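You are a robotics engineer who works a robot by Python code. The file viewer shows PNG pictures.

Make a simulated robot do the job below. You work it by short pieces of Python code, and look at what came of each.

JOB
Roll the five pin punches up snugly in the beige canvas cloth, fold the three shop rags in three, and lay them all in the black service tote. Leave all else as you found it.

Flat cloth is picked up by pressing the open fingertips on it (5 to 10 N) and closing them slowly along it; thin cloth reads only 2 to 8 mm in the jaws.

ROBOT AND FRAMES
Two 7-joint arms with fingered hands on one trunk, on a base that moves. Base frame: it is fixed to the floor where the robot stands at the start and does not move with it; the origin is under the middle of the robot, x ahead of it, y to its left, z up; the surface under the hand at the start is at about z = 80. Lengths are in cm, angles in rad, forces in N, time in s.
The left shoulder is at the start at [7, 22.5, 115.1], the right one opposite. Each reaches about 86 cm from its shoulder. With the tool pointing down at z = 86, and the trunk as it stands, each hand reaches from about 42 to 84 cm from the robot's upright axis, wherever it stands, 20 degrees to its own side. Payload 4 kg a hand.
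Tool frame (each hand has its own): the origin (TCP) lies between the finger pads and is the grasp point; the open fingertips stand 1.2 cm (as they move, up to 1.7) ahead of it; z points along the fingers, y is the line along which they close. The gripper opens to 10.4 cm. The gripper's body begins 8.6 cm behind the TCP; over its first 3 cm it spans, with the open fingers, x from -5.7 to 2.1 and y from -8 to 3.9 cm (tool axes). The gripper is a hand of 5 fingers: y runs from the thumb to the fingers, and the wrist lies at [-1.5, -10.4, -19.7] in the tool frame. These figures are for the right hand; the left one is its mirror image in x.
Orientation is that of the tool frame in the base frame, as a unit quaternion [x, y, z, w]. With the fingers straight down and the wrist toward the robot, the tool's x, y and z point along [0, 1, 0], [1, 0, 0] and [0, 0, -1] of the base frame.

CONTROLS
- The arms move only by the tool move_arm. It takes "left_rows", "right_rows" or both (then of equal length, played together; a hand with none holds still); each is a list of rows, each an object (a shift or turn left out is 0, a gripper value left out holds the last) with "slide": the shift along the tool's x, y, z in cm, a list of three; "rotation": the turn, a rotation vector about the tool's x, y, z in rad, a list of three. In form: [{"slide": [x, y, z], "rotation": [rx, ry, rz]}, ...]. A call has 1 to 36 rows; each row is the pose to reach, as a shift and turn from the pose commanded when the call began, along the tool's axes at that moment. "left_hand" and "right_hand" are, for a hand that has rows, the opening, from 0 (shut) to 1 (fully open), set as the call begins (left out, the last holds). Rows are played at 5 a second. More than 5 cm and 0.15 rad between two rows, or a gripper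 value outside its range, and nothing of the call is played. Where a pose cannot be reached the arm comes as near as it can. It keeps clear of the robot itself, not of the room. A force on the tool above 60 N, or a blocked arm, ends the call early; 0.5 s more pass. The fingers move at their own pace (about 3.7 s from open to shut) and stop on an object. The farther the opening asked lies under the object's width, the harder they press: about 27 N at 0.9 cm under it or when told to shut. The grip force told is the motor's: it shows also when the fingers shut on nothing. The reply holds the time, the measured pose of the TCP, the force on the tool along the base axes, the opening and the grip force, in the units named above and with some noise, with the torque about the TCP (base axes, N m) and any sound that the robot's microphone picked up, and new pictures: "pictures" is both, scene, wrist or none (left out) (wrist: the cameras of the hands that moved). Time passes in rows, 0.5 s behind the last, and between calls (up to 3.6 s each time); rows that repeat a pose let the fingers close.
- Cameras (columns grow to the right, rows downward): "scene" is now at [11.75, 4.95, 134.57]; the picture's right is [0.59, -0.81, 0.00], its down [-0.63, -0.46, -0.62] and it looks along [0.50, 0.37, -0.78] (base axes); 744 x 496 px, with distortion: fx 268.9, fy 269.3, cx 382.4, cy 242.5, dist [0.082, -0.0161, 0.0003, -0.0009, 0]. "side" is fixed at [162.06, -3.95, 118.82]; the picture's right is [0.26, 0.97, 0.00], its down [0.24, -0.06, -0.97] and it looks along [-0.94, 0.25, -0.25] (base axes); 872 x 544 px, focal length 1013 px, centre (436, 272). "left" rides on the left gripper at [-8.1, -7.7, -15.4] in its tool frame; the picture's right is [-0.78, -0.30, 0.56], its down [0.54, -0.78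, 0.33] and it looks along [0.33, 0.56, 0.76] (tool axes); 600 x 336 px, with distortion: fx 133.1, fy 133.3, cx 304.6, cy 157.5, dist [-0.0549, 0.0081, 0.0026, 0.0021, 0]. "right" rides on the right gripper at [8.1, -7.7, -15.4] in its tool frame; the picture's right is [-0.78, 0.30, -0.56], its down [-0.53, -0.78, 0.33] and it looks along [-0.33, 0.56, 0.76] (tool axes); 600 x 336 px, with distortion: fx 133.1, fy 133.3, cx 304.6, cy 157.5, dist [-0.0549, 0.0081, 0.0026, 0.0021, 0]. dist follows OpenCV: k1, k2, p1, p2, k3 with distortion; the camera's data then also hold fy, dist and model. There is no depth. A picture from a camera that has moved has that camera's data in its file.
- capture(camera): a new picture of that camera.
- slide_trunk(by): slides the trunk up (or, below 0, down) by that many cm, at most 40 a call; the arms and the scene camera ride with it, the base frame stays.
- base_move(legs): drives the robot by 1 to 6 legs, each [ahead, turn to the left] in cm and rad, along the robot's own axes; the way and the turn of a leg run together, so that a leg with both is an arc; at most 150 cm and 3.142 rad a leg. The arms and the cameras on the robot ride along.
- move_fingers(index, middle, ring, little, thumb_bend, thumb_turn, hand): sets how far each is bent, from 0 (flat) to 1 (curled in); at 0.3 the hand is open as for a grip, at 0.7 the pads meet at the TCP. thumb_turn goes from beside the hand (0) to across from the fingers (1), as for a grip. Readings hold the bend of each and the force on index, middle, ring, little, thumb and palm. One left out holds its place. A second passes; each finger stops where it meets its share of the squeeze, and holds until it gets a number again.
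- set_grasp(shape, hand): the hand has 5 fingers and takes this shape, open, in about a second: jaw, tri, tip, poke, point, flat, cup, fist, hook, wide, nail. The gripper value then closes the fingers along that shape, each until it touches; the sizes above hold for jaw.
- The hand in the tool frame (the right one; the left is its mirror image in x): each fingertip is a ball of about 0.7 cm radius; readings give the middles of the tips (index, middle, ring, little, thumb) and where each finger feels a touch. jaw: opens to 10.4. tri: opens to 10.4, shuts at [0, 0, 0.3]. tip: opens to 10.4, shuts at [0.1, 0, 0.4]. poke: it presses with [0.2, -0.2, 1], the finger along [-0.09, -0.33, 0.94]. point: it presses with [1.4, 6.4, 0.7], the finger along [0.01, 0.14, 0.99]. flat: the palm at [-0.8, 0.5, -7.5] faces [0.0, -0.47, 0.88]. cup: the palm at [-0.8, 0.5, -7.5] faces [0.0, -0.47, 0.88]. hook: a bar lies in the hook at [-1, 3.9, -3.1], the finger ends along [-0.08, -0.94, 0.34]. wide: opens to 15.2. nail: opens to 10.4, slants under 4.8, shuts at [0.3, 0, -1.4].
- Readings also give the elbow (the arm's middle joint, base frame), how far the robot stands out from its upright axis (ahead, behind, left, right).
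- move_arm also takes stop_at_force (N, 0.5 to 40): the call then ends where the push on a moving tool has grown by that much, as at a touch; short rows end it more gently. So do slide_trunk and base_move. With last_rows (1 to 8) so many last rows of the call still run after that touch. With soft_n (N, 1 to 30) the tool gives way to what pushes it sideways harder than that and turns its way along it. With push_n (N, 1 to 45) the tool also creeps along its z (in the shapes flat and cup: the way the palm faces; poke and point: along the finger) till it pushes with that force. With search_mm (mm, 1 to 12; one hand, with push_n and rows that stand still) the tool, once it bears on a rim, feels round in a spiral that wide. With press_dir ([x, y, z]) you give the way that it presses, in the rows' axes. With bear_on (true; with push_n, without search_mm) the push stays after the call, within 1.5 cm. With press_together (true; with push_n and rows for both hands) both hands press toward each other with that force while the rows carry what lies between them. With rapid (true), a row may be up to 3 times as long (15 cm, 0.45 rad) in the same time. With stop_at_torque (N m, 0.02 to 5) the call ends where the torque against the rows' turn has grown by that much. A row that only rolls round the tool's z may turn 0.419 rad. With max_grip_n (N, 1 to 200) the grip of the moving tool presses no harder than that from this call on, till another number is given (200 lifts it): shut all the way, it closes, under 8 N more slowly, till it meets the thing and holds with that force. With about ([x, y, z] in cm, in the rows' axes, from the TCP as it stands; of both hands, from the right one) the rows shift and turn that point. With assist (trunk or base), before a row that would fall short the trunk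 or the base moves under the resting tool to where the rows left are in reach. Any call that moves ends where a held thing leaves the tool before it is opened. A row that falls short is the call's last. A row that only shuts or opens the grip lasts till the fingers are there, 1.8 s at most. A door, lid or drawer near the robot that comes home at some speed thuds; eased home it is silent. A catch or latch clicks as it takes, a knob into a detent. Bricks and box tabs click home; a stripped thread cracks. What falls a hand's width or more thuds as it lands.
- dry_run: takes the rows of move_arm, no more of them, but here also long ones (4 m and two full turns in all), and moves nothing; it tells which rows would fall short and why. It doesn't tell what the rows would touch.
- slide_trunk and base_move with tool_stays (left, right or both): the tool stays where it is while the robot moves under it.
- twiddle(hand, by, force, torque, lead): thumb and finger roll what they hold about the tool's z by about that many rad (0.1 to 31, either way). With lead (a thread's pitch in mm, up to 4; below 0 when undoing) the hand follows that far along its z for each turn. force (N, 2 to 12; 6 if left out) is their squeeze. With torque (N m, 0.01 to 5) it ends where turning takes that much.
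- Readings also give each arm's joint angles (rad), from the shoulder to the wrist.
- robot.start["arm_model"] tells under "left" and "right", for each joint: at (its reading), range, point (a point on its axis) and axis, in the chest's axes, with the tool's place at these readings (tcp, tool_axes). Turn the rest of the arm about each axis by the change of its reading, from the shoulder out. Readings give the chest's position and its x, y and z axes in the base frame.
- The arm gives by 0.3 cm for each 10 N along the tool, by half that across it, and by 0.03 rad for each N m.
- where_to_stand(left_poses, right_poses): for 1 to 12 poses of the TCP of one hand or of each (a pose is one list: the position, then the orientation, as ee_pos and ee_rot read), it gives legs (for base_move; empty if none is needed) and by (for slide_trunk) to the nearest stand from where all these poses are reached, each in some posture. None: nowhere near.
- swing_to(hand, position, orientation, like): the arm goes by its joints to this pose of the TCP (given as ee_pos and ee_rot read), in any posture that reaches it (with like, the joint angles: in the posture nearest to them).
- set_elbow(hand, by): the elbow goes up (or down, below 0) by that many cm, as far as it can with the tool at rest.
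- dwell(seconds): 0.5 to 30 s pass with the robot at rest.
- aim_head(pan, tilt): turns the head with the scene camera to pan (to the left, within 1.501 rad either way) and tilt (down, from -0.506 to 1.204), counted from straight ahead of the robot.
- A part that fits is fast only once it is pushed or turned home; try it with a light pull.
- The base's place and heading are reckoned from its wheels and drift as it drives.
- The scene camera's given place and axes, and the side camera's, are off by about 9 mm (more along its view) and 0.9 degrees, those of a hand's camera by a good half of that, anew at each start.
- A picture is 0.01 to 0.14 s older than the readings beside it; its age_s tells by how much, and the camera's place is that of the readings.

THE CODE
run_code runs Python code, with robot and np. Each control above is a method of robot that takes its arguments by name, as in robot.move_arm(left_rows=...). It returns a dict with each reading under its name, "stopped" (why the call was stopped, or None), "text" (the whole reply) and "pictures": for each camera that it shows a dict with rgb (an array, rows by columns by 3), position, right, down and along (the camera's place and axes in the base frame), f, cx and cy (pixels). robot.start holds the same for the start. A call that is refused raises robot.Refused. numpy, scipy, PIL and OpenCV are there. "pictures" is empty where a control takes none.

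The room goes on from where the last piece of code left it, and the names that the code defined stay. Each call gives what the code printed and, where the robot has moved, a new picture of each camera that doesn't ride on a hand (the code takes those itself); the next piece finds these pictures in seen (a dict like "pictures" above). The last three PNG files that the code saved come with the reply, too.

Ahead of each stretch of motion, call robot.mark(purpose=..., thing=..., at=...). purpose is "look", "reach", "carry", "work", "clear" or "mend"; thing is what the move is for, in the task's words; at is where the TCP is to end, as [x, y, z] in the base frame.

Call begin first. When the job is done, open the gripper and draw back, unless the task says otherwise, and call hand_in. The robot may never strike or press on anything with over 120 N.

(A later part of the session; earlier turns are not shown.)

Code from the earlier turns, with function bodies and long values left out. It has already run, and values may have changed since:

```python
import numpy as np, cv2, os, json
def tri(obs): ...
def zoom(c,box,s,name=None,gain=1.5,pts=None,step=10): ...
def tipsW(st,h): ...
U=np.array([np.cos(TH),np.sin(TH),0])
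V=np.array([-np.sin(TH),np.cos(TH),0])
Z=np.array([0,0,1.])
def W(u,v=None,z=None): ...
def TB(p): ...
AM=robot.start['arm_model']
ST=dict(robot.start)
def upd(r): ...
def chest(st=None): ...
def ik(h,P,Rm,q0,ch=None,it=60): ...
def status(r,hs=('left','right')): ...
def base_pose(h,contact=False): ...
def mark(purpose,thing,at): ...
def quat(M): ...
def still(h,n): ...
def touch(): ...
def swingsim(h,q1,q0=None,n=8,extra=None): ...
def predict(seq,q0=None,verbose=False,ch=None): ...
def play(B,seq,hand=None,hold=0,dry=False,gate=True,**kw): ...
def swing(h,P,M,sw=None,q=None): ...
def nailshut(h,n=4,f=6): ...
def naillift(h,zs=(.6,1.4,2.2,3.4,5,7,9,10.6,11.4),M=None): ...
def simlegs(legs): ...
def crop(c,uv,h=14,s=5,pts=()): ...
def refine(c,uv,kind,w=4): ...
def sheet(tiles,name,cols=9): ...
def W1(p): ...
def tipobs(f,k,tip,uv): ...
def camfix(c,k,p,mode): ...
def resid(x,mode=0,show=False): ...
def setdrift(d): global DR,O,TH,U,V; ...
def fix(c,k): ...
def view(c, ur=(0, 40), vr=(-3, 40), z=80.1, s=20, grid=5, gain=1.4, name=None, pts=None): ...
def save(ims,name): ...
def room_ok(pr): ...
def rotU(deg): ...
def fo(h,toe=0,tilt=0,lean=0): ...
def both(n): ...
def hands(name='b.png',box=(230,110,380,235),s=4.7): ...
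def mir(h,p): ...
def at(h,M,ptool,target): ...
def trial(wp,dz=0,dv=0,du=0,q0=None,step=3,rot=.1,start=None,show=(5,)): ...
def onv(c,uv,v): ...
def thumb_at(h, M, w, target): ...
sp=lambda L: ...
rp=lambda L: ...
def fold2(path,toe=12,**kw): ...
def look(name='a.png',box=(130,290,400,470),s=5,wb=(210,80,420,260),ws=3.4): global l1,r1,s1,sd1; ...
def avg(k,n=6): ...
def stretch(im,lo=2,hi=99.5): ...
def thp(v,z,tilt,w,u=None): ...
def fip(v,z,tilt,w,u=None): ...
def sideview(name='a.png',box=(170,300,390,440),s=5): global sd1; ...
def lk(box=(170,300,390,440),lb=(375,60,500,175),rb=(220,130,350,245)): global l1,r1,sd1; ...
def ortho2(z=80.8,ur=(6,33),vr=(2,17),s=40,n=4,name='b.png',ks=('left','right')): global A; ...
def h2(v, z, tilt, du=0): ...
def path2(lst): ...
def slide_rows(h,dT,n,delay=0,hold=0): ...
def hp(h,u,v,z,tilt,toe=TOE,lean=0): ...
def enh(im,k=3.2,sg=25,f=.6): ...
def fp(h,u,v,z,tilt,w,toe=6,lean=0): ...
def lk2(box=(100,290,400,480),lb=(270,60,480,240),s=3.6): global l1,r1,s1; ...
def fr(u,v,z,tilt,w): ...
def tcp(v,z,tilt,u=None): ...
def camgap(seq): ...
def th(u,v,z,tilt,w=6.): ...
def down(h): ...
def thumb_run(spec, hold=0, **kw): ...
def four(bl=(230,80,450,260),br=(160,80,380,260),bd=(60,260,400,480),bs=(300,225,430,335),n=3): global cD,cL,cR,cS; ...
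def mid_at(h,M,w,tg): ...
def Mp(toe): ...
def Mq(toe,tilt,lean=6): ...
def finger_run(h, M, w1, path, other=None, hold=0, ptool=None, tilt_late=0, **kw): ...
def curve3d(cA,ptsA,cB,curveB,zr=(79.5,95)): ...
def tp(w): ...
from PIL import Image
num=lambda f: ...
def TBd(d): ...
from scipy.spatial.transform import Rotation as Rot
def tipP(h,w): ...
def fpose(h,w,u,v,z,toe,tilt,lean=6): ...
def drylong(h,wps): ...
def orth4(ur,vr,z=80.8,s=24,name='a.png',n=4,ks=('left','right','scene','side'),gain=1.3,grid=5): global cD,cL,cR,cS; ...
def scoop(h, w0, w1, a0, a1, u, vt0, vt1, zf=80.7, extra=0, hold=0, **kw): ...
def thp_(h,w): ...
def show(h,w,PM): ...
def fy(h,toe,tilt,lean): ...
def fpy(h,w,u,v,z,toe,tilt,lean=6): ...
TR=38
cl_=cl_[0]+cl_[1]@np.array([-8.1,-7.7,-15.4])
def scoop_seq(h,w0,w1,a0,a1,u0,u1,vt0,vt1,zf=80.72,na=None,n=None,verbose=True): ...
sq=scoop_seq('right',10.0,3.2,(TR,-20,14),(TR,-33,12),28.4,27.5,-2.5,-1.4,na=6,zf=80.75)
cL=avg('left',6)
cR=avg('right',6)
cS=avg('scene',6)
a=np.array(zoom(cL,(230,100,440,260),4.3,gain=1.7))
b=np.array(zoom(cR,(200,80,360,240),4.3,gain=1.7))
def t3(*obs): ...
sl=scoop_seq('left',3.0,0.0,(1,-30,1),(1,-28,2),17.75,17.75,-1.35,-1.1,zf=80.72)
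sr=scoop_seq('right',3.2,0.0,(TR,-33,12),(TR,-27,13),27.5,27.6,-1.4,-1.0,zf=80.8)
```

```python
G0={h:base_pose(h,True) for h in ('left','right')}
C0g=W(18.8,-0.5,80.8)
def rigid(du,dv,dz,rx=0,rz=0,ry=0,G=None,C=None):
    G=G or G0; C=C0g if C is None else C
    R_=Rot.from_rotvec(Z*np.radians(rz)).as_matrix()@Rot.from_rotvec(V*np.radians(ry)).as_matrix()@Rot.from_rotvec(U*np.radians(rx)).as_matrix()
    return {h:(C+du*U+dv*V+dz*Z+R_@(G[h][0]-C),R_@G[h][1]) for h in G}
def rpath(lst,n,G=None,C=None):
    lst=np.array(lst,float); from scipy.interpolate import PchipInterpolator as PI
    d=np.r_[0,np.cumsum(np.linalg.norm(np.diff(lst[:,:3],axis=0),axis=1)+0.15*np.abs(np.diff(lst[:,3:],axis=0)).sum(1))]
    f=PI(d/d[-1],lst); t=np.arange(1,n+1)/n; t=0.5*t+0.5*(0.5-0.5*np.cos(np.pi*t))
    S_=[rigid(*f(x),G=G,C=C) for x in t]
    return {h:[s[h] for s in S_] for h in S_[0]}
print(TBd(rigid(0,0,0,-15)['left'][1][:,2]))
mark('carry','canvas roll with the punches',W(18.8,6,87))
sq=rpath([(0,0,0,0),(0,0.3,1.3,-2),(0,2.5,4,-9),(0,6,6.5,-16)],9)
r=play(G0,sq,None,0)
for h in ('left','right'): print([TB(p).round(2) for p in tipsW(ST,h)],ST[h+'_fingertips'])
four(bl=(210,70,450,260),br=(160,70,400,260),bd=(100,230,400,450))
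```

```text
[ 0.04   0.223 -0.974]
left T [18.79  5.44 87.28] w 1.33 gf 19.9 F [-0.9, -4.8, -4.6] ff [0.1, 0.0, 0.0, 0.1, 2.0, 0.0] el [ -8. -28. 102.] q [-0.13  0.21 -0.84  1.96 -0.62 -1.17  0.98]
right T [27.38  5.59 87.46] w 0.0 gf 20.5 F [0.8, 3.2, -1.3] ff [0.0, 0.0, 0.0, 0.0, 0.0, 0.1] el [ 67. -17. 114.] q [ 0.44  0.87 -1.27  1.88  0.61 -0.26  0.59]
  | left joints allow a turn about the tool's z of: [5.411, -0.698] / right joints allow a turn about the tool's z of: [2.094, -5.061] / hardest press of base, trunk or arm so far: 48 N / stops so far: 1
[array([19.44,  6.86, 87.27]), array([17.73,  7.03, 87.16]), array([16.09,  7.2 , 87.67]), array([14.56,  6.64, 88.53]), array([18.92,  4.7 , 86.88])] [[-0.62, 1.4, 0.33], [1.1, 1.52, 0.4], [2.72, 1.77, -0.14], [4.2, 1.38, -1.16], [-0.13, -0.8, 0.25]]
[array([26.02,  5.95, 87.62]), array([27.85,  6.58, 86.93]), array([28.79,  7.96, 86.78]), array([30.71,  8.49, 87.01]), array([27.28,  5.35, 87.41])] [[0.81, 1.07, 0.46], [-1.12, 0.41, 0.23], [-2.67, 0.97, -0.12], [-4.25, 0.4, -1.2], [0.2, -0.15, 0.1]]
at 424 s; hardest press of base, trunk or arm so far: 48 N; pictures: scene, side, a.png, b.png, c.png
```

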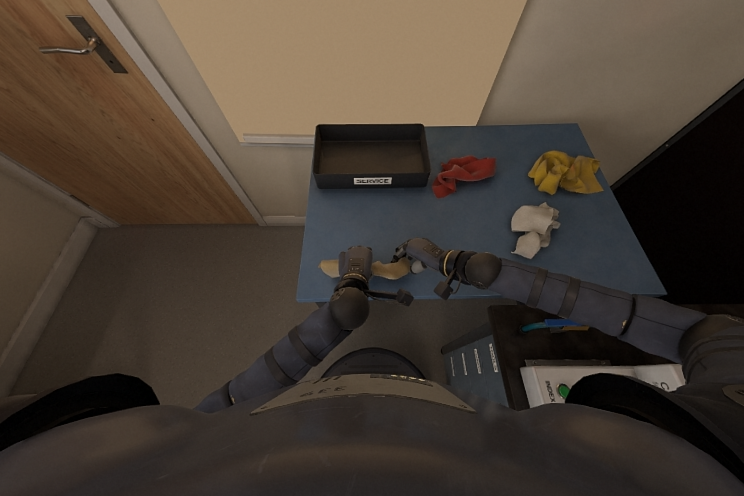

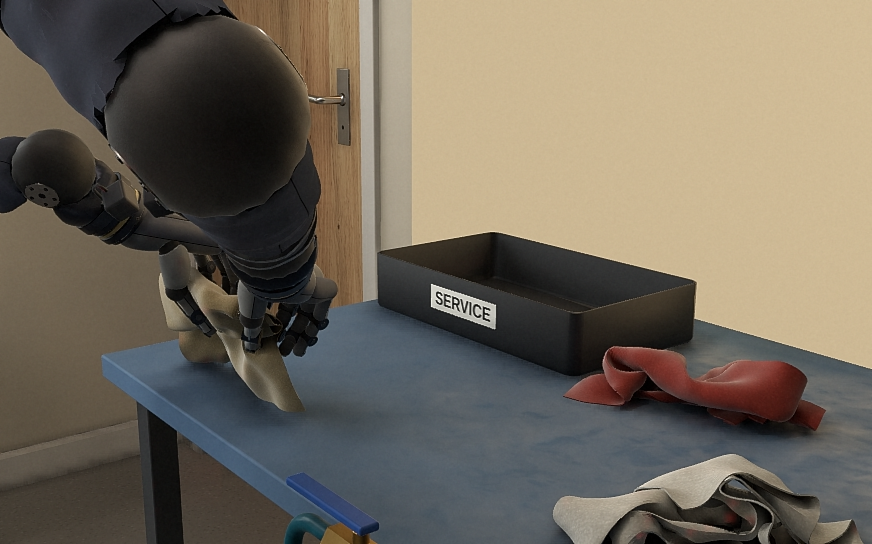

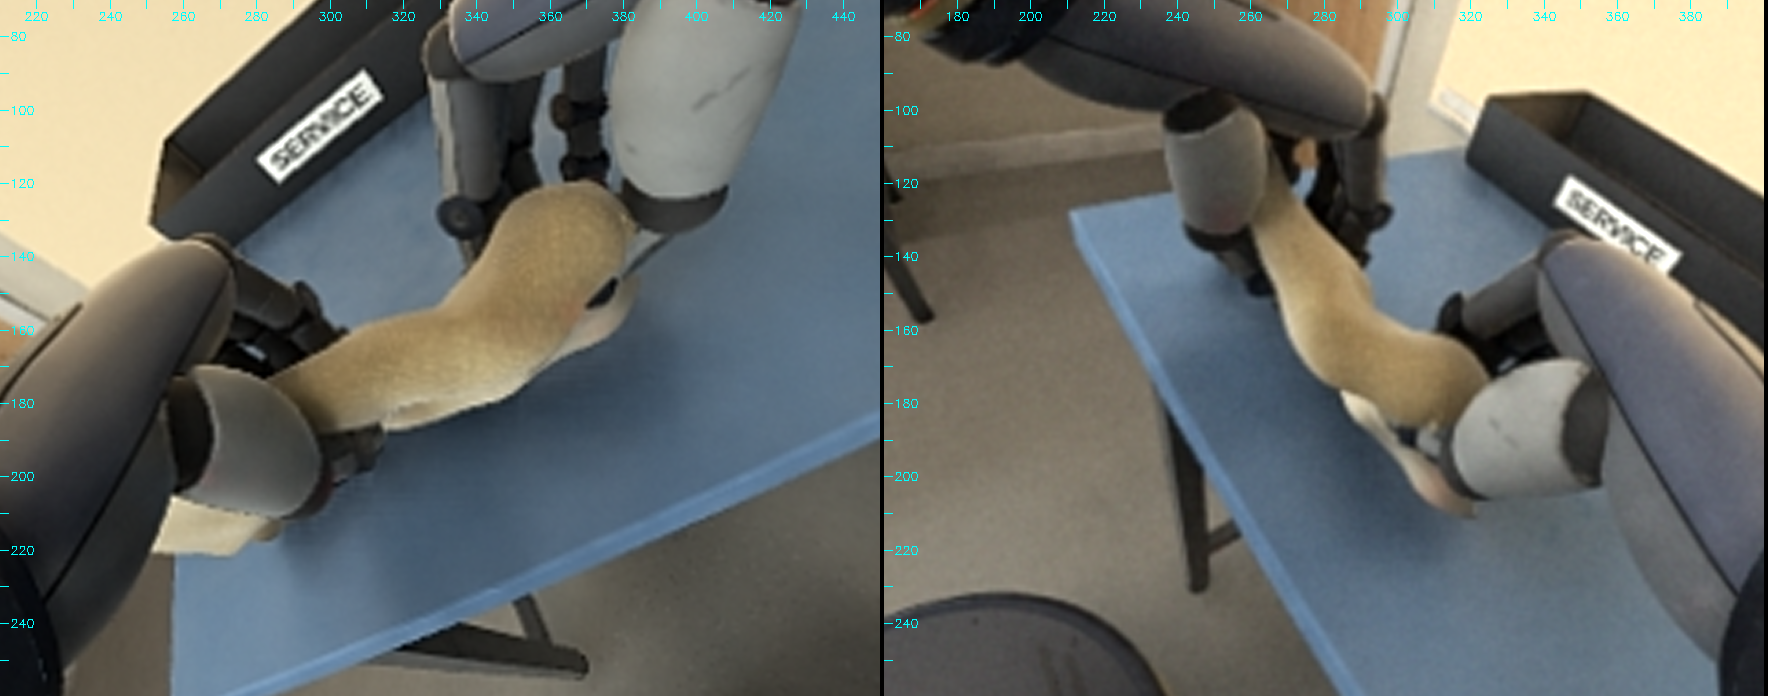

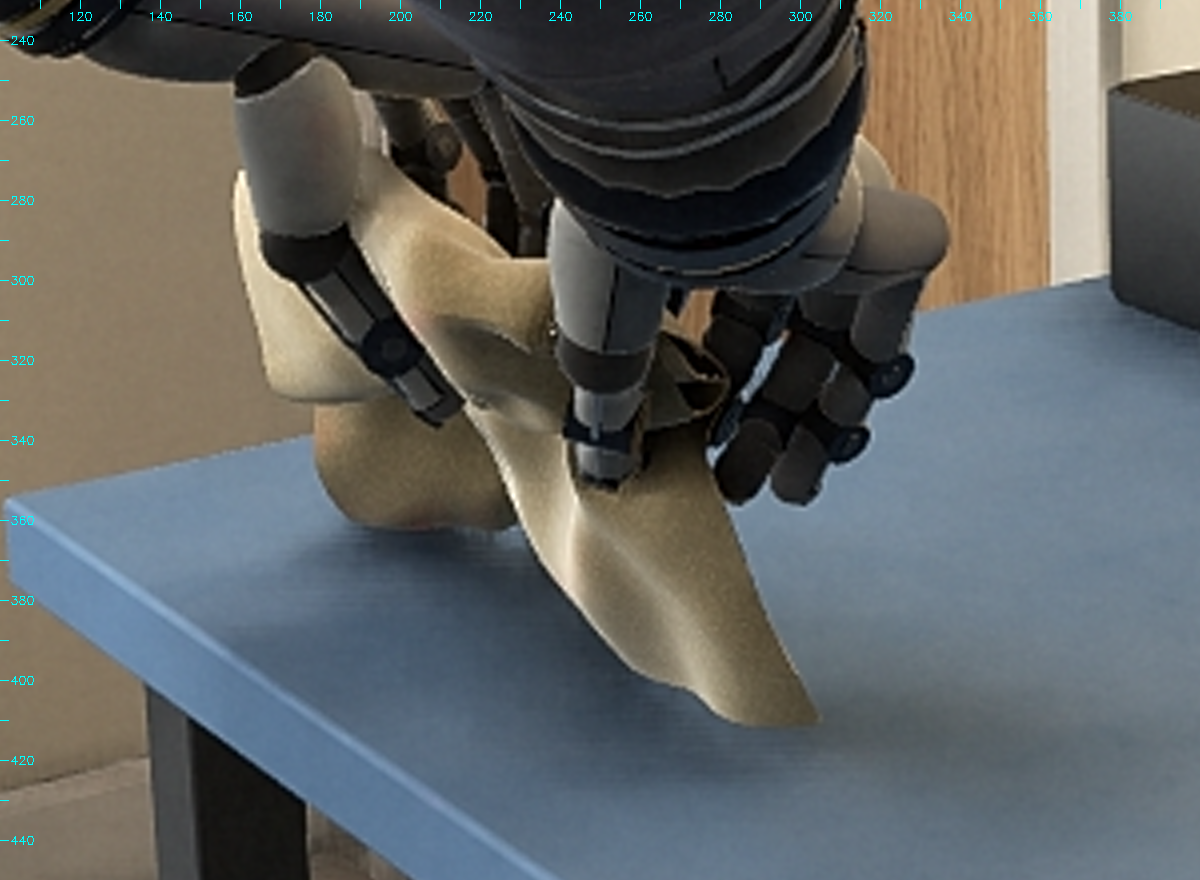

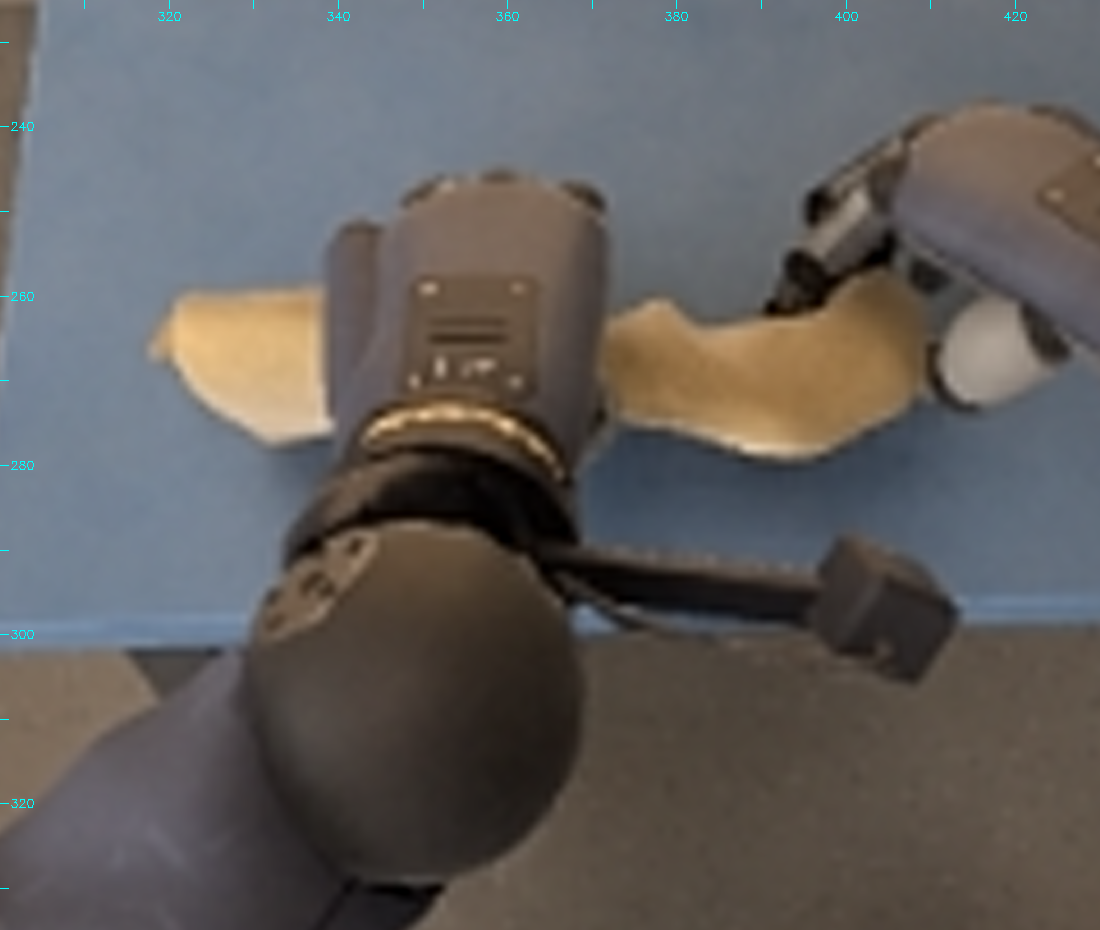

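```python
print(chest())
def pz(G): return {h:list(G[h][0])+list(quat(G[h][1])) for h in G}
Ps=[rigid(-2.0,31,10,-16),rigid(-2.0,38,10,-16),rigid(-2.0,44,4,-16),rigid(-2.0,50,0.6,-16),rigid(-2,46.5,0.8,-28)]
r_=robot.where_to_stand(left_poses=[pz(p)['left'] for p in Ps],right_poses=[pz(p)['right'] for p in Ps]); print(r_['text'] if isinstance(r_,dict) else r_)
ch0=chest()
def chs(dv,dz,du=0):
    c=ch0
    return (c[0]+dv*V+du*U+dz*Z,c[1])
for dv,dz in ((9,-14),(9,-20),(9,-25),(7,-22),(10,-18)):
    sq=rpath([(0,6,6.5,-16),(-2,31,10,-16),(-2,38,10,-16),(-2,44,4,-16),(-2,50,0.6,-16)],24)
    pr=predict(sq,ch=chs(dv,dz))
    print(dv,dz,{h:(np.round(np.max(pr[h]['err']),2),np.round(pr[h]['E'][12]),np.round(pr[h]['E'][-1]),np.round(pr[h]['q'][3],2),np.round(np.min(pr[h]['mg']),2)) for h in pr})
```

```text
(array([ 73.92, -32.69, 134.03]), array([[-0.36 , -0.933, -0.   ],
       [ 0.933, -0.36 ,  0.001],
       [-0.001, -0.   ,  1.   ]]))
legs: None
by: None
9 -14 {'left': (np.float64(9.58), array([-11.,   4.,  96.]), array([ -3.,  10., 100.]), np.float64(0.97), np.float64(0.04)), 'right': (np.float64(11.07), array([ 64.,   5., 110.]), array([ 44.,  12., 107.]), np.float64(0.28), np.float64(0.05))}
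9 -20 {'left': (np.float64(11.12), array([-2.,  2., 86.]), array([ 1.,  8., 92.]), np.float64(1.11), np.float64(0.03)), 'right': (np.float64(13.28), array([ 60.,   9., 124.]), array([ 45.,  15., 109.]), np.float64(0.49), np.float64(0.03))}
9 -25 {'left': (np.float64(13.56), array([ 6.,  1., 83.]), array([ 5.,  8., 88.]), np.float64(1.18), np.float64(0.02)), 'right': (np.float64(14.52), array([ 64.,   6., 115.]), array([ 50.,  14., 102.]), np.float64(0.66), np.float64(0.09))}
7 -22 {'left': (np.float64(11.0), array([ 2., -0., 85.]), array([ 3.,  7., 92.]), np.float64(1.01), np.float64(0.03)), 'right': (np.float64(16.96), array([ 64.,   5., 114.]), array([ 43.,  12., 104.]), np.float64(0.18), np.float64(0.12))}
10 -18 {'left': (np.float64(10.86), array([-6.,  3., 89.]), array([-2.,  9., 94.]), np.float64(1.13), np.float64(0.03)), 'right': (np.float64(13.14), array([ 64.,   8., 117.]), array([ 48.,  14., 104.]), np.float64(0.54), np.float64(0.04))}
at 424 s; hardest press of base, trunk or arm so far: 48 N; pictures: scene, side
```

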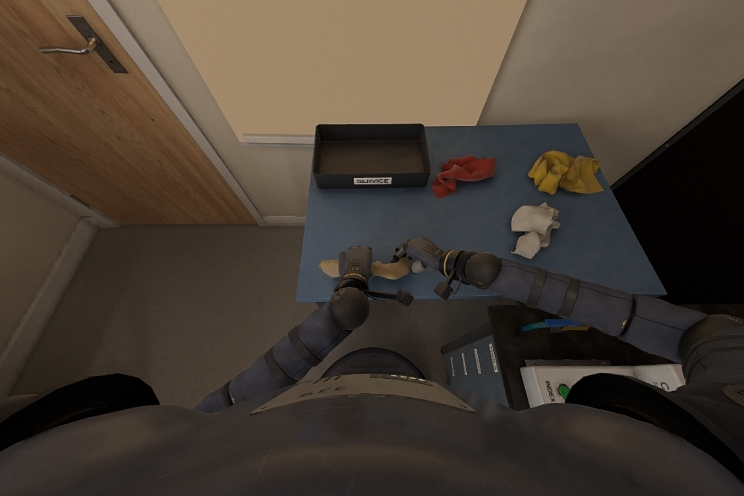

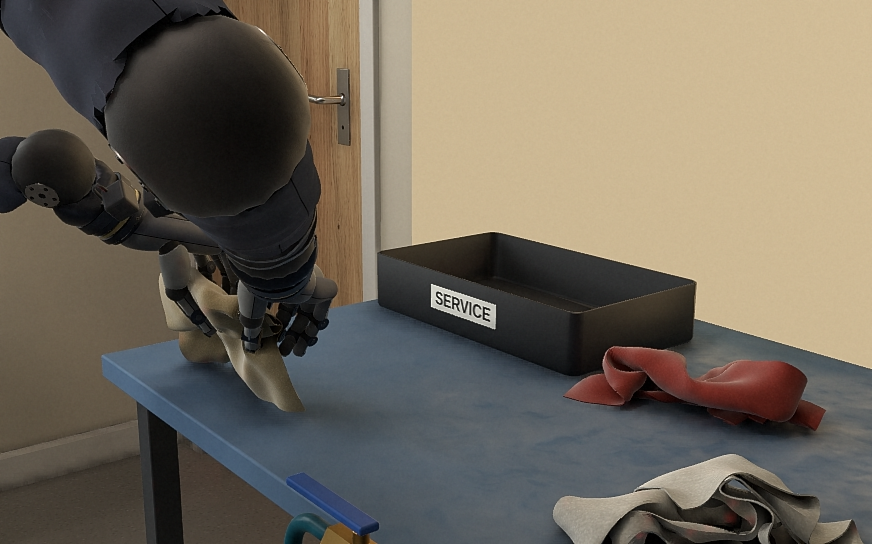

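```python
print([j['range'] for j in AM['left']['joints']] if 'joints' in AM['left'] else AM['left'].keys())
def best(h,P,M,ch):
    out=[]
    q0=np.array(ST[h+'_joint angles'])
    for seed in (q0,np.array([1.0,0.3,-0.8,0.8,0.5,-1.0,0.5]),np.array([1.0,0.6,-1.3,0.8,1.0,-0.8,0.5]),np.array([0.9,0.2,-0.3,0.8,0.0,-1.0,0.3])):
        res_=ik(h,P,M,seed,ch=ch,it=150); out.append(res_)
    return out
o=best('left',*Ps[3]['left'],chs(9,-14)); print(o[0])
for k,p in enumerate(Ps):
    for h in ('left','right'):
        r_=robot.where_to_stand(**{h+'_poses':[pz(p)[h]]}); print(k,h,r_['text'].replace('\n',' '))
```

```text
dict_keys(['at', 'range', 'point', 'axis', 'slides', 'tcp', 'tool_axes'])
(array([ 0.775, -0.016, -0.579,  0.969, -0.054, -0.902,  0.644]), np.float64(0.00010749250826514248), np.float64(7.08518231353594e-07), array([[ 53.475, -23.462, 120.034],
       [ 46.945, -25.984, 120.034],
       [ 44.599, -19.465, 112.969],
       [ 39.721,  -2.752,  97.654],
       [ 40.094,   7.3  ,  96.636],
       [ 42.44 ,  28.18 ,  98.398],
       [ 41.034,  32.081,  94.785]]))
0 left legs: [] by: -10.0
0 right legs: [] by: -20.0
1 left legs: [[7.5, 0.0]] by: 0.0
1 right legs: [[7.5, 0.0]] by: -20.0
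2 left legs: [[7.5, 0.0]] by: -20.0
2 right legs: [[7.5, 0.0], [0.0, 0.262]] by: -30.0
3 left legs: [[7.5, 0.0], [0.0, -0.262]] by: -30.0
3 right legs: [[7.5, 0.0], [0.0, 0.524]] by: -40.0
4 left legs: [[7.5, 0.0], [0.0, -0.262]] by: -20.0
4 right legs: [[7.5, 0.0], [0.0, 0.524]] by: -30.0
at 424 s; hardest press of base, trunk or arm so far: 48 N; pictures: scene, side
```

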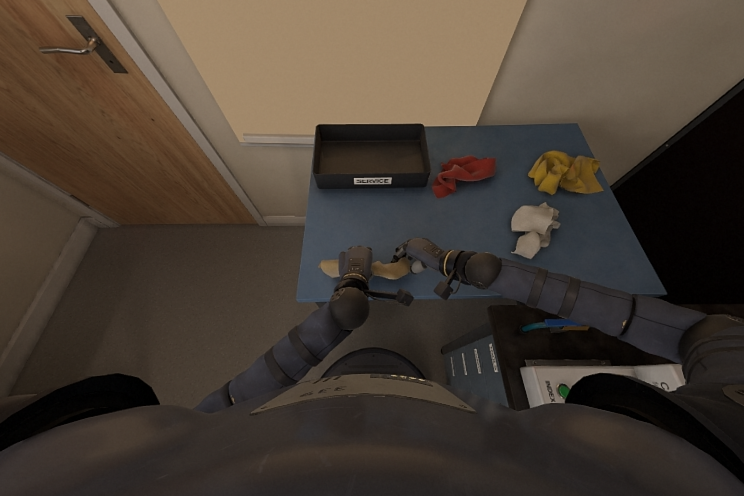

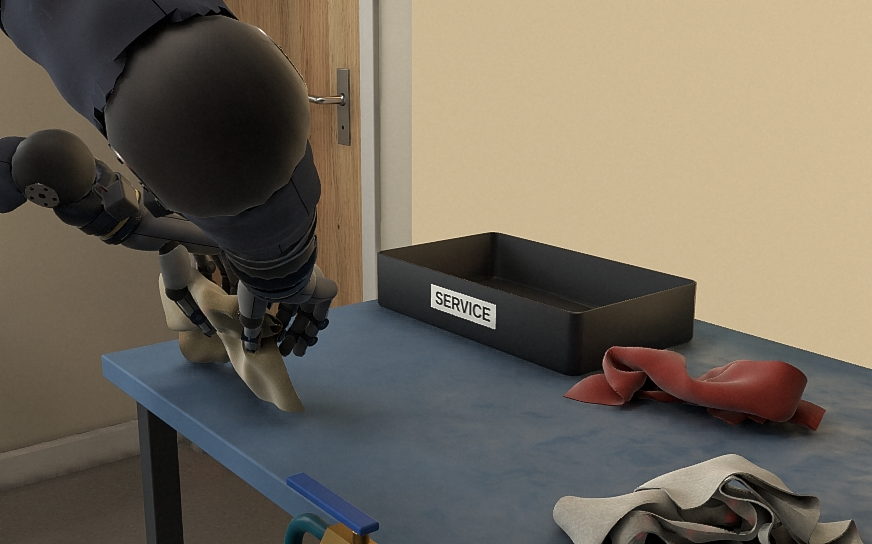

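```python
print(np.round(AM['left']['range'],2).tolist()); print(np.round(AM['right']['range'],2).tolist())
for dv,dz in ((9,-14),(9,-22),(9,-30),(11,-22),(11,-30)):
    s=''
    for k in (0,2,3,4):
        for h in ('left','right'):
            o=sorted(best(h,*Ps[k][h],chs(dv,dz)),key=lambda r_:r_[1]+10*r_[2])[0]
            s+=f' | {k}{h[0]} e{o[1]:.1f} q4 {o[0][3]:.2f} q6 {o[0][5]:.2f}'
    print(dv,dz,s)
o=best('left',*Ps[3]['left'],chs(9,-14))[0]; print([TB(p).round(1) for p in o[3]])
print(TB(Ps[3]['right'][0]+Ps[3]['right'][1]@np.array([-1.5,-10.4,-19.7])))
print(ST['stands out'])
```

```text
[[-1.15, 2.97], [-0.4, 2.57], [-2.57, 2.57], [0.03, 2.51], [-2.86, 2.86], [-2.01, 2.01], [-3.0, 3.0]]
[[-1.15, 2.97], [-0.4, 2.57], [-2.57, 2.57], [0.03, 2.51], [-2.86, 2.86], [-2.01, 2.01], [-3.0, 3.0]]
9 -14  | 0l e0.0 q4 1.97 q6 -1.53 | 0r e0.0 q4 1.76 q6 -0.49 | 2l e0.0 q4 1.38 q6 -1.15 | 2r e0.0 q4 0.99 q6 -1.09 | 3l e0.0 q4 0.97 q6 -0.90 | 3r e0.7 q4 0.16 q6 -0.88 | 4l e0.0 q4 1.02 q6 -1.11 | 4r e0.1 q4 0.12 q6 -1.02
9 -22  | 0l e0.0 q4 2.04 q6 -1.75 | 0r e0.0 q4 1.84 q6 -0.67 | 2l e0.0 q4 1.49 q6 -1.19 | 2r e0.0 q4 1.15 q6 -1.24 | 3l e0.0 q4 1.14 q6 -1.11 | 3r e0.0 q4 0.57 q6 -0.78 | 4l e0.0 q4 1.16 q6 -1.35 | 4r e0.0 q4 0.65 q6 -1.25
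9 -30  | 0l e10.0 q4 2.29 q6 -1.17 | 0r e0.0 q4 1.86 q6 -0.77 | 2l e0.0 q4 1.54 q6 -1.30 | 2r e0.0 q4 1.23 q6 -1.41 | 3l e0.0 q4 1.23 q6 -1.29 | 3r e0.0 q4 0.75 q6 -0.77 | 4l e0.0 q4 1.22 q6 -1.53 | 4r e0.0 q4 0.80 q6 -0.92
11 -22  | 0l e0.0 q4 2.10 q6 -1.79 | 0r e0.0 q4 1.92 q6 -0.69 | 2l e0.0 q4 1.58 q6 -1.24 | 2r e0.0 q4 1.27 q6 -1.27 | 3l e0.0 q4 1.25 q6 -1.14 | 3r e0.0 q4 0.79 q6 -0.94 | 4l e0.0 q4 1.27 q6 -1.41 | 4r e0.0 q4 0.85 q6 -0.93
11 -30  | 0l e9.1 q4 2.10 q6 -1.17 | 0r e0.0 q4 1.94 q6 -0.79 | 2l e0.0 q4 1.63 q6 -1.51 | 2r e0.0 q4 1.34 q6 -1.44 | 3l e0.0 q4 1.33 q6 -1.35 | 3r e0.0 q4 0.93 q6 -1.26 | 4l e0.0 q4 1.33 q6 -1.50 | 4r e0.0 q4 0.97 q6 -0.87
[array([  4.5, -16.7, 120. ]), array([ -2.5, -16.5, 120. ]), array([ -2.1,  -9.5, 113. ]), array([-0.1,  7.8, 97.7]), array([ 4.1, 16.9, 96.6]), array([14.4, 35.2, 98.4]), array([14.6, 39.4, 94.8])]
[40.997 42.693 95.995]
[45.0, 27.0, 35.0, 54.0]
at 424 s; hardest press of base, trunk or arm so far: 48 N; pictures: none, as the robot has not moved
```

```python
sq1=rpath([(0,6,6.5,-16),(-1,14,9.3,-16),(-2,24.5,10,-16)],9)
pr1=predict(sq1); print({h:(np.round(np.max(pr1[h]['err']),2),np.round(pr1[h]['E'][-1])) for h in pr1})
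q={h:pr1[h]['q'] for h in pr1}
end={h:(sq1[h][-1][0]+9*V,sq1[h][-1][1]) for h in sq1}
for dz in range(-2,-23,-2):
    p_=predict({h:[end[h]] for h in end},q0=q,ch=chs(9,dz)); q={h:p_[h]['q'] for h in p_}
print({h:(np.round(np.max(p_[h]['err']),2),np.round(p_[h]['E'][-1]),np.round(q[h],2)) for h in p_})
sq2=rpath([(-2,33.5,10,-16),(-2,38.5,9.7,-16),(-2,43,4.5,-16),(-2,46.5,1.5,-16),(-2,49,0.7,-16)],14)
p_=predict(sq2,q0=q,ch=chs(9,-22)); print({h:(np.round(np.max(p_[h]['err']),2),np.round(p_[h]['E'][::3]).tolist(),np.round(p_[h]['q'],2)) for h in p_})
```

```text
{'left': (np.float64(0.0), array([ -5., -14., 103.])), 'right': (np.float64(0.0), array([ 56.,   3., 128.]))}
{'left': (np.float64(0.0), array([-2.,  4., 86.]), array([ 0.62,  0.05, -0.57,  1.95, -0.07, -1.72,  0.59])), 'right': (np.float64(0.0), array([ 58.,   9., 125.]), array([ 2.08,  0.48, -2.53,  1.73,  1.14,  0.16,  1.26]))}
{'left': (np.float64(0.0), [[-2.0, 4.0, 86.0], [-2.0, 6.0, 88.0], [-2.0, 6.0, 88.0], [-2.0, 6.0, 88.0], [-1.0, 8.0, 90.0]], array([ 0.8 , -0.01, -0.52,  1.2 , -0.02, -1.14,  0.56])), 'right': (np.float64(0.0), [[57.0, 9.0, 125.0], [55.0, 10.0, 124.0], [53.0, 12.0, 120.0], [51.0, 14.0, 116.0], [48.0, 15.0, 112.0]], array([ 1.58,  0.14, -2.54,  0.69,  0.55,  0.6 ,  1.94]))}
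at 424 s; hardest press of base, trunk or arm so far: 48 N; pictures: none, as the robot has not moved
```

```python
mark('carry','canvas roll with the punches',W(16.8,38,91))
sq1=rpath([(0,6,6.5,-16),(-0.7,13,9.6,-16),(-2,29,10.3,-16)],11)
r=play({h:base_pose(h,True) for h in sq1},sq1,None,0)
print(r['stopped'])
if not r['stopped']:
    r=robot.base_move(legs=[[9.0,0.0]]); upd(r); status(r)
four(bl=(210,70,450,260),br=(160,70,400,260),bd=(300,170,620,390),bs=(300,130,470,270))
```

```text
left T [16.74 28.53 90.78] w 1.33 gf 20.4 F [1.1, -2.9, -3.5] ff [0.1, 0.0, 0.0, 0.1, 1.9, 0.1] el [ -6.  -9. 106.] q [ 0.48  0.17 -0.75  1.46 -0.14 -1.06  0.86]
right T [25.22 28.58 91.16] w 0.0 gf 19.6 F [0.4, 2.0, -0.8] ff [0.0, 0.0, 0.0, 0.1, 0.0, 0.0] el [ 53.   4. 128.] q [ 1.43  0.33 -2.4   1.13  1.01  0.33  1.16]
  | left joints allow a turn about the tool's z of: [2.269, -0.873] / right joints allow a turn about the tool's z of: [2.443, -0.698] / hardest press of base, trunk or arm so far: 48 N / stops so far: 1
None
left T [17.12 37.66 90.7 ] w 1.3 gf 20.0 F [-0.6, -2.6, -3.8] ff [0.2, 0.0, 0.0, 0.1, 1.9, 0.1] el [ -6.   0. 106.] q [ 0.48  0.17 -0.75  1.46 -0.14 -1.06  0.86]
right T [25.63 37.68 91.12] w 0.0 gf 19.9 F [-0.8, 1.9, -0.3] ff [0.0, 0.0, 0.1, 0.0, 0.0, 0.0] el [ 53.  13. 128.] q [ 1.43  0.33 -2.4   1.13  1.01  0.33  1.16]
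  | hardest press of base, trunk or arm so far: 48 N / stops so far: 1
at 431 s; hardest press of base, trunk or arm so far: 48 N; pictures: scene, side, a.png, b.png, c.png
```

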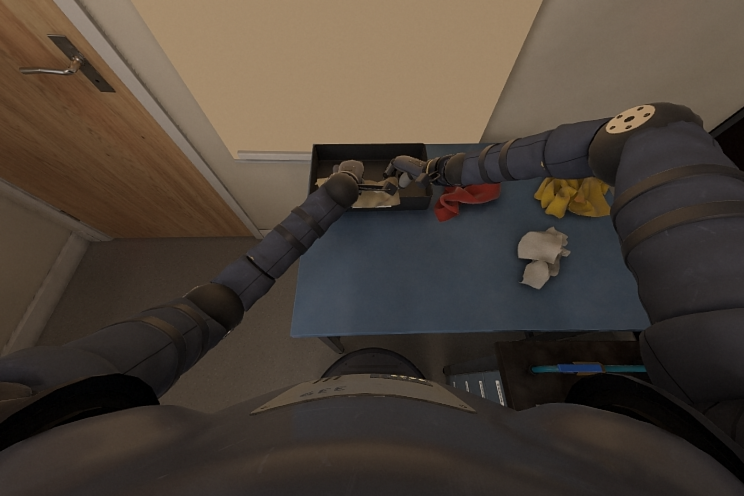

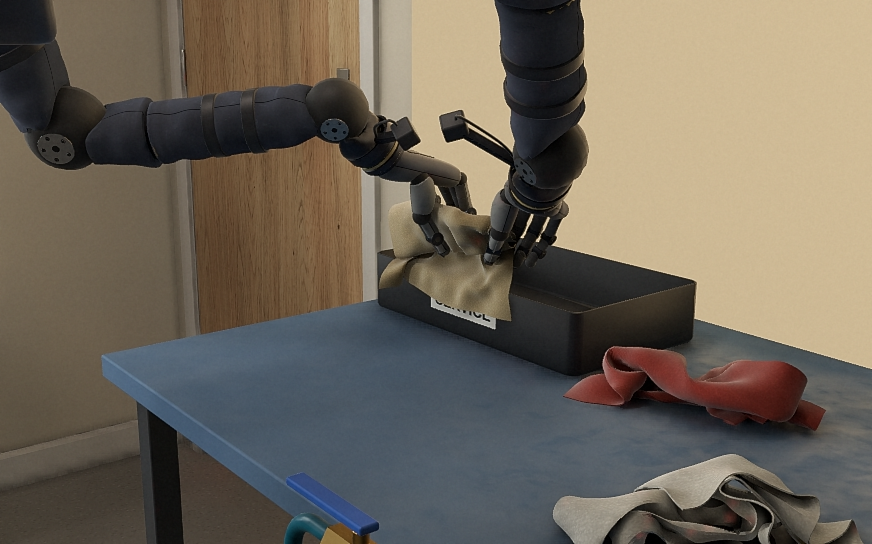

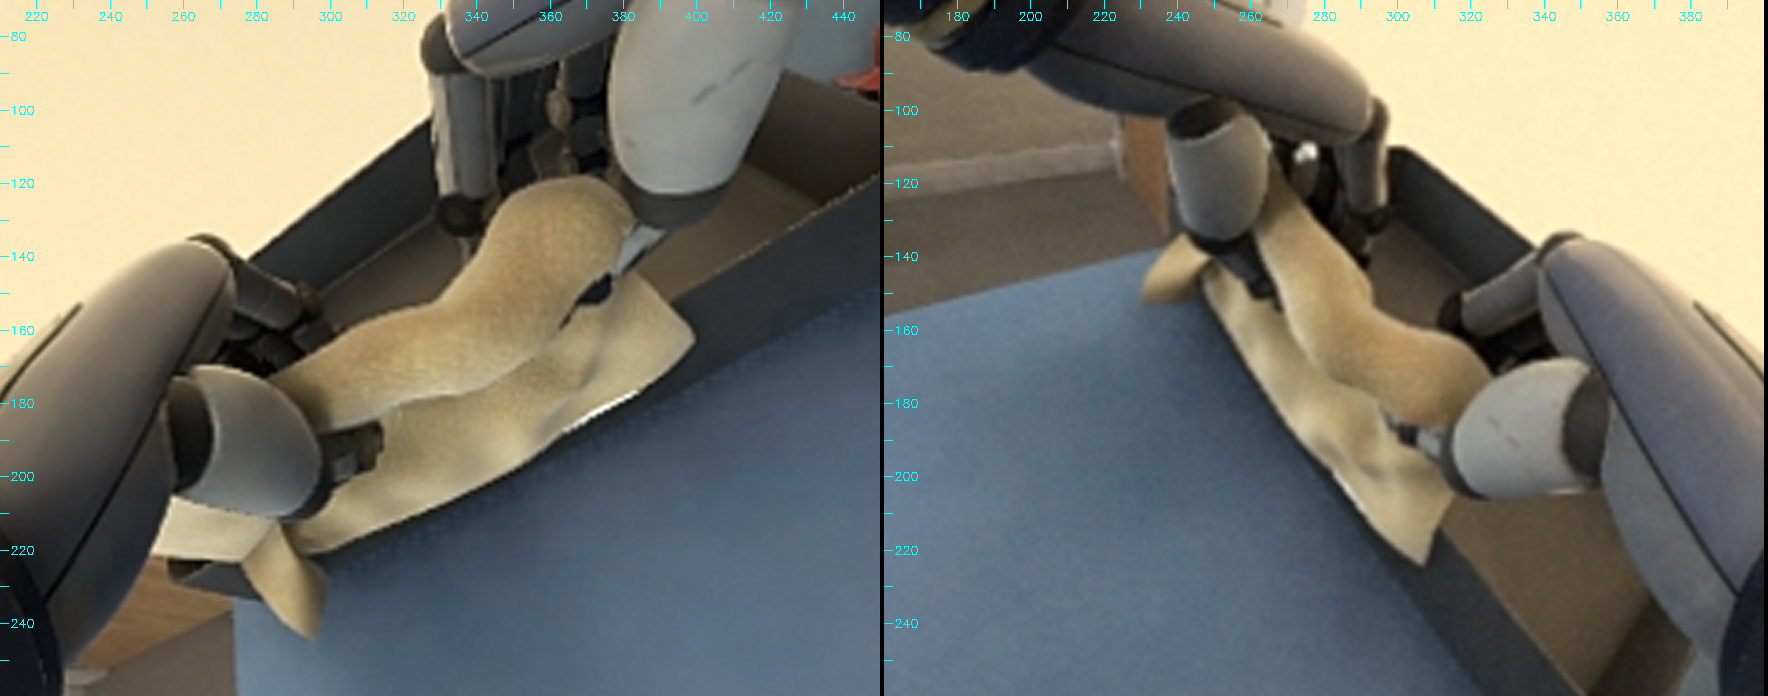

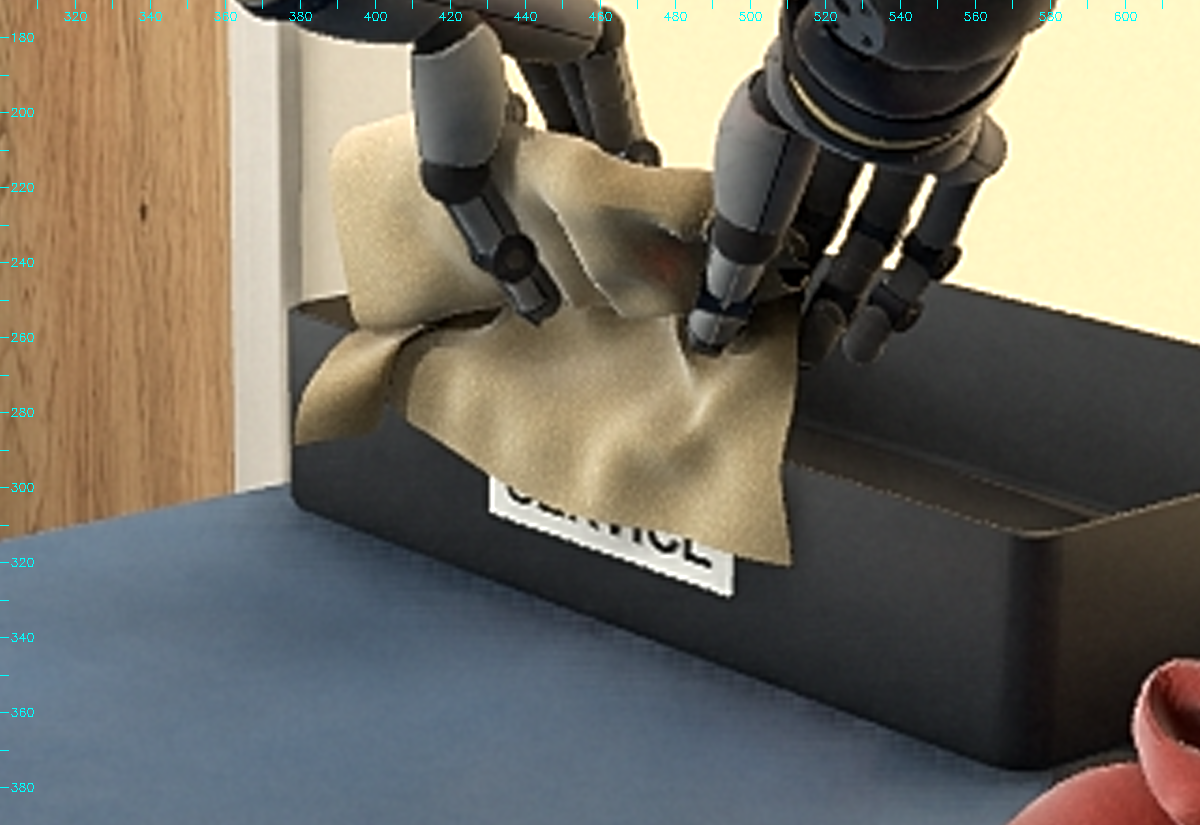

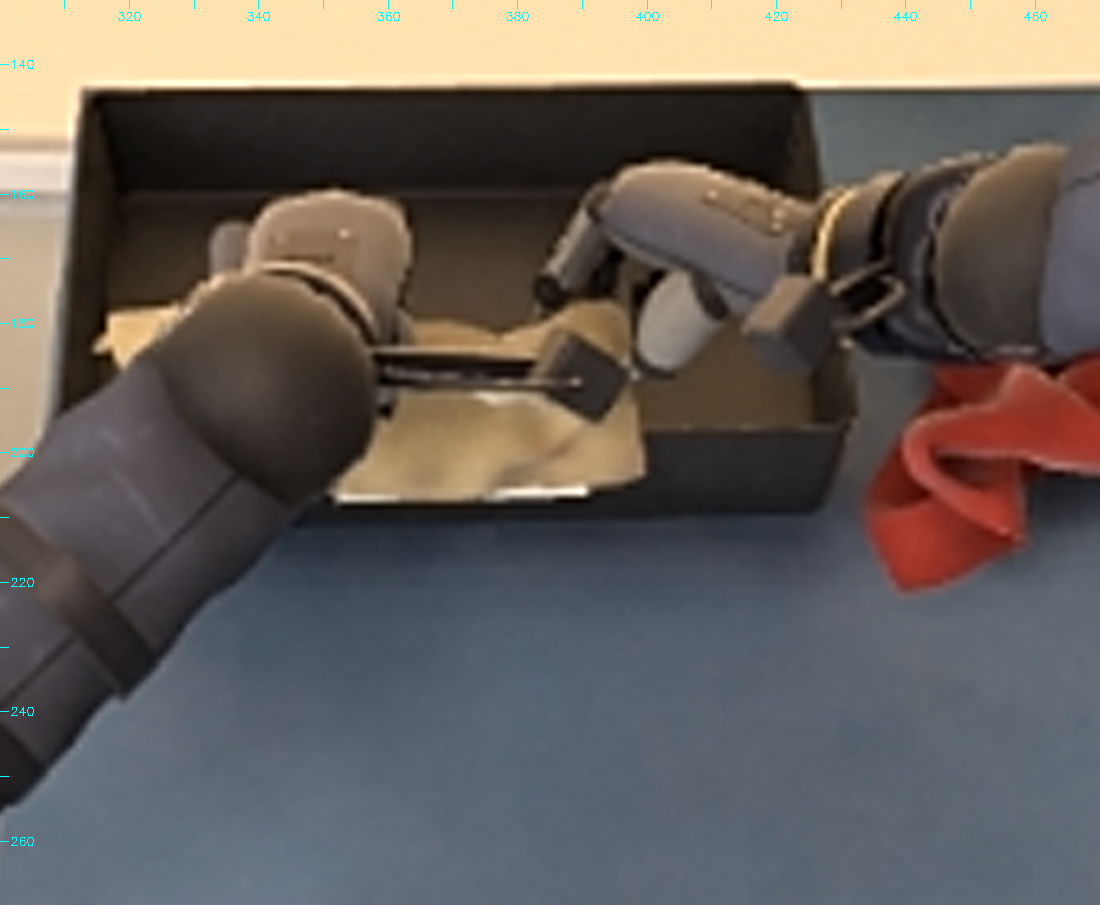

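```python
cS=avg('scene',4); cL=avg('left',4); cR=avg('right',4)
a=np.array(view(cS,ur=(-5,75),vr=(-8,70),z=80.0,s=10,grid=10,gain=1.6)); b=np.array(view(cS,ur=(-3,45),vr=(28,66),z=87.4,s=16,grid=5,gain=2.2))
H=max(len(a),len(b)); pad=lambda x:np.vstack([x,np.zeros((H-len(x),x.shape[1],3),x.dtype)])
Image.fromarray(np.hstack([pad(a),pad(b)])).save('a.png')
a=np.array(view(cL,ur=(-3,45),vr=(28,66),z=87.4,s=16,grid=5,gain=1.8)); b=np.array(view(cR,ur=(-3,45),vr=(28,66),z=87.4,s=16,grid=5,gain=1.8))
Image.fromarray(np.hstack([a,b])).save('b.png')
print(DR, ST['robot x, y, heading'], TB(np.array(ST['chest position'])))
```

```text
[-0.59   0.928  0.003] [70.87, -24.65, 1.938] [ 20.126 -23.883 134.11 ]
at 431 s; hardest press of base, trunk or arm so far: 48 N; pictures: a.png, b.png
```

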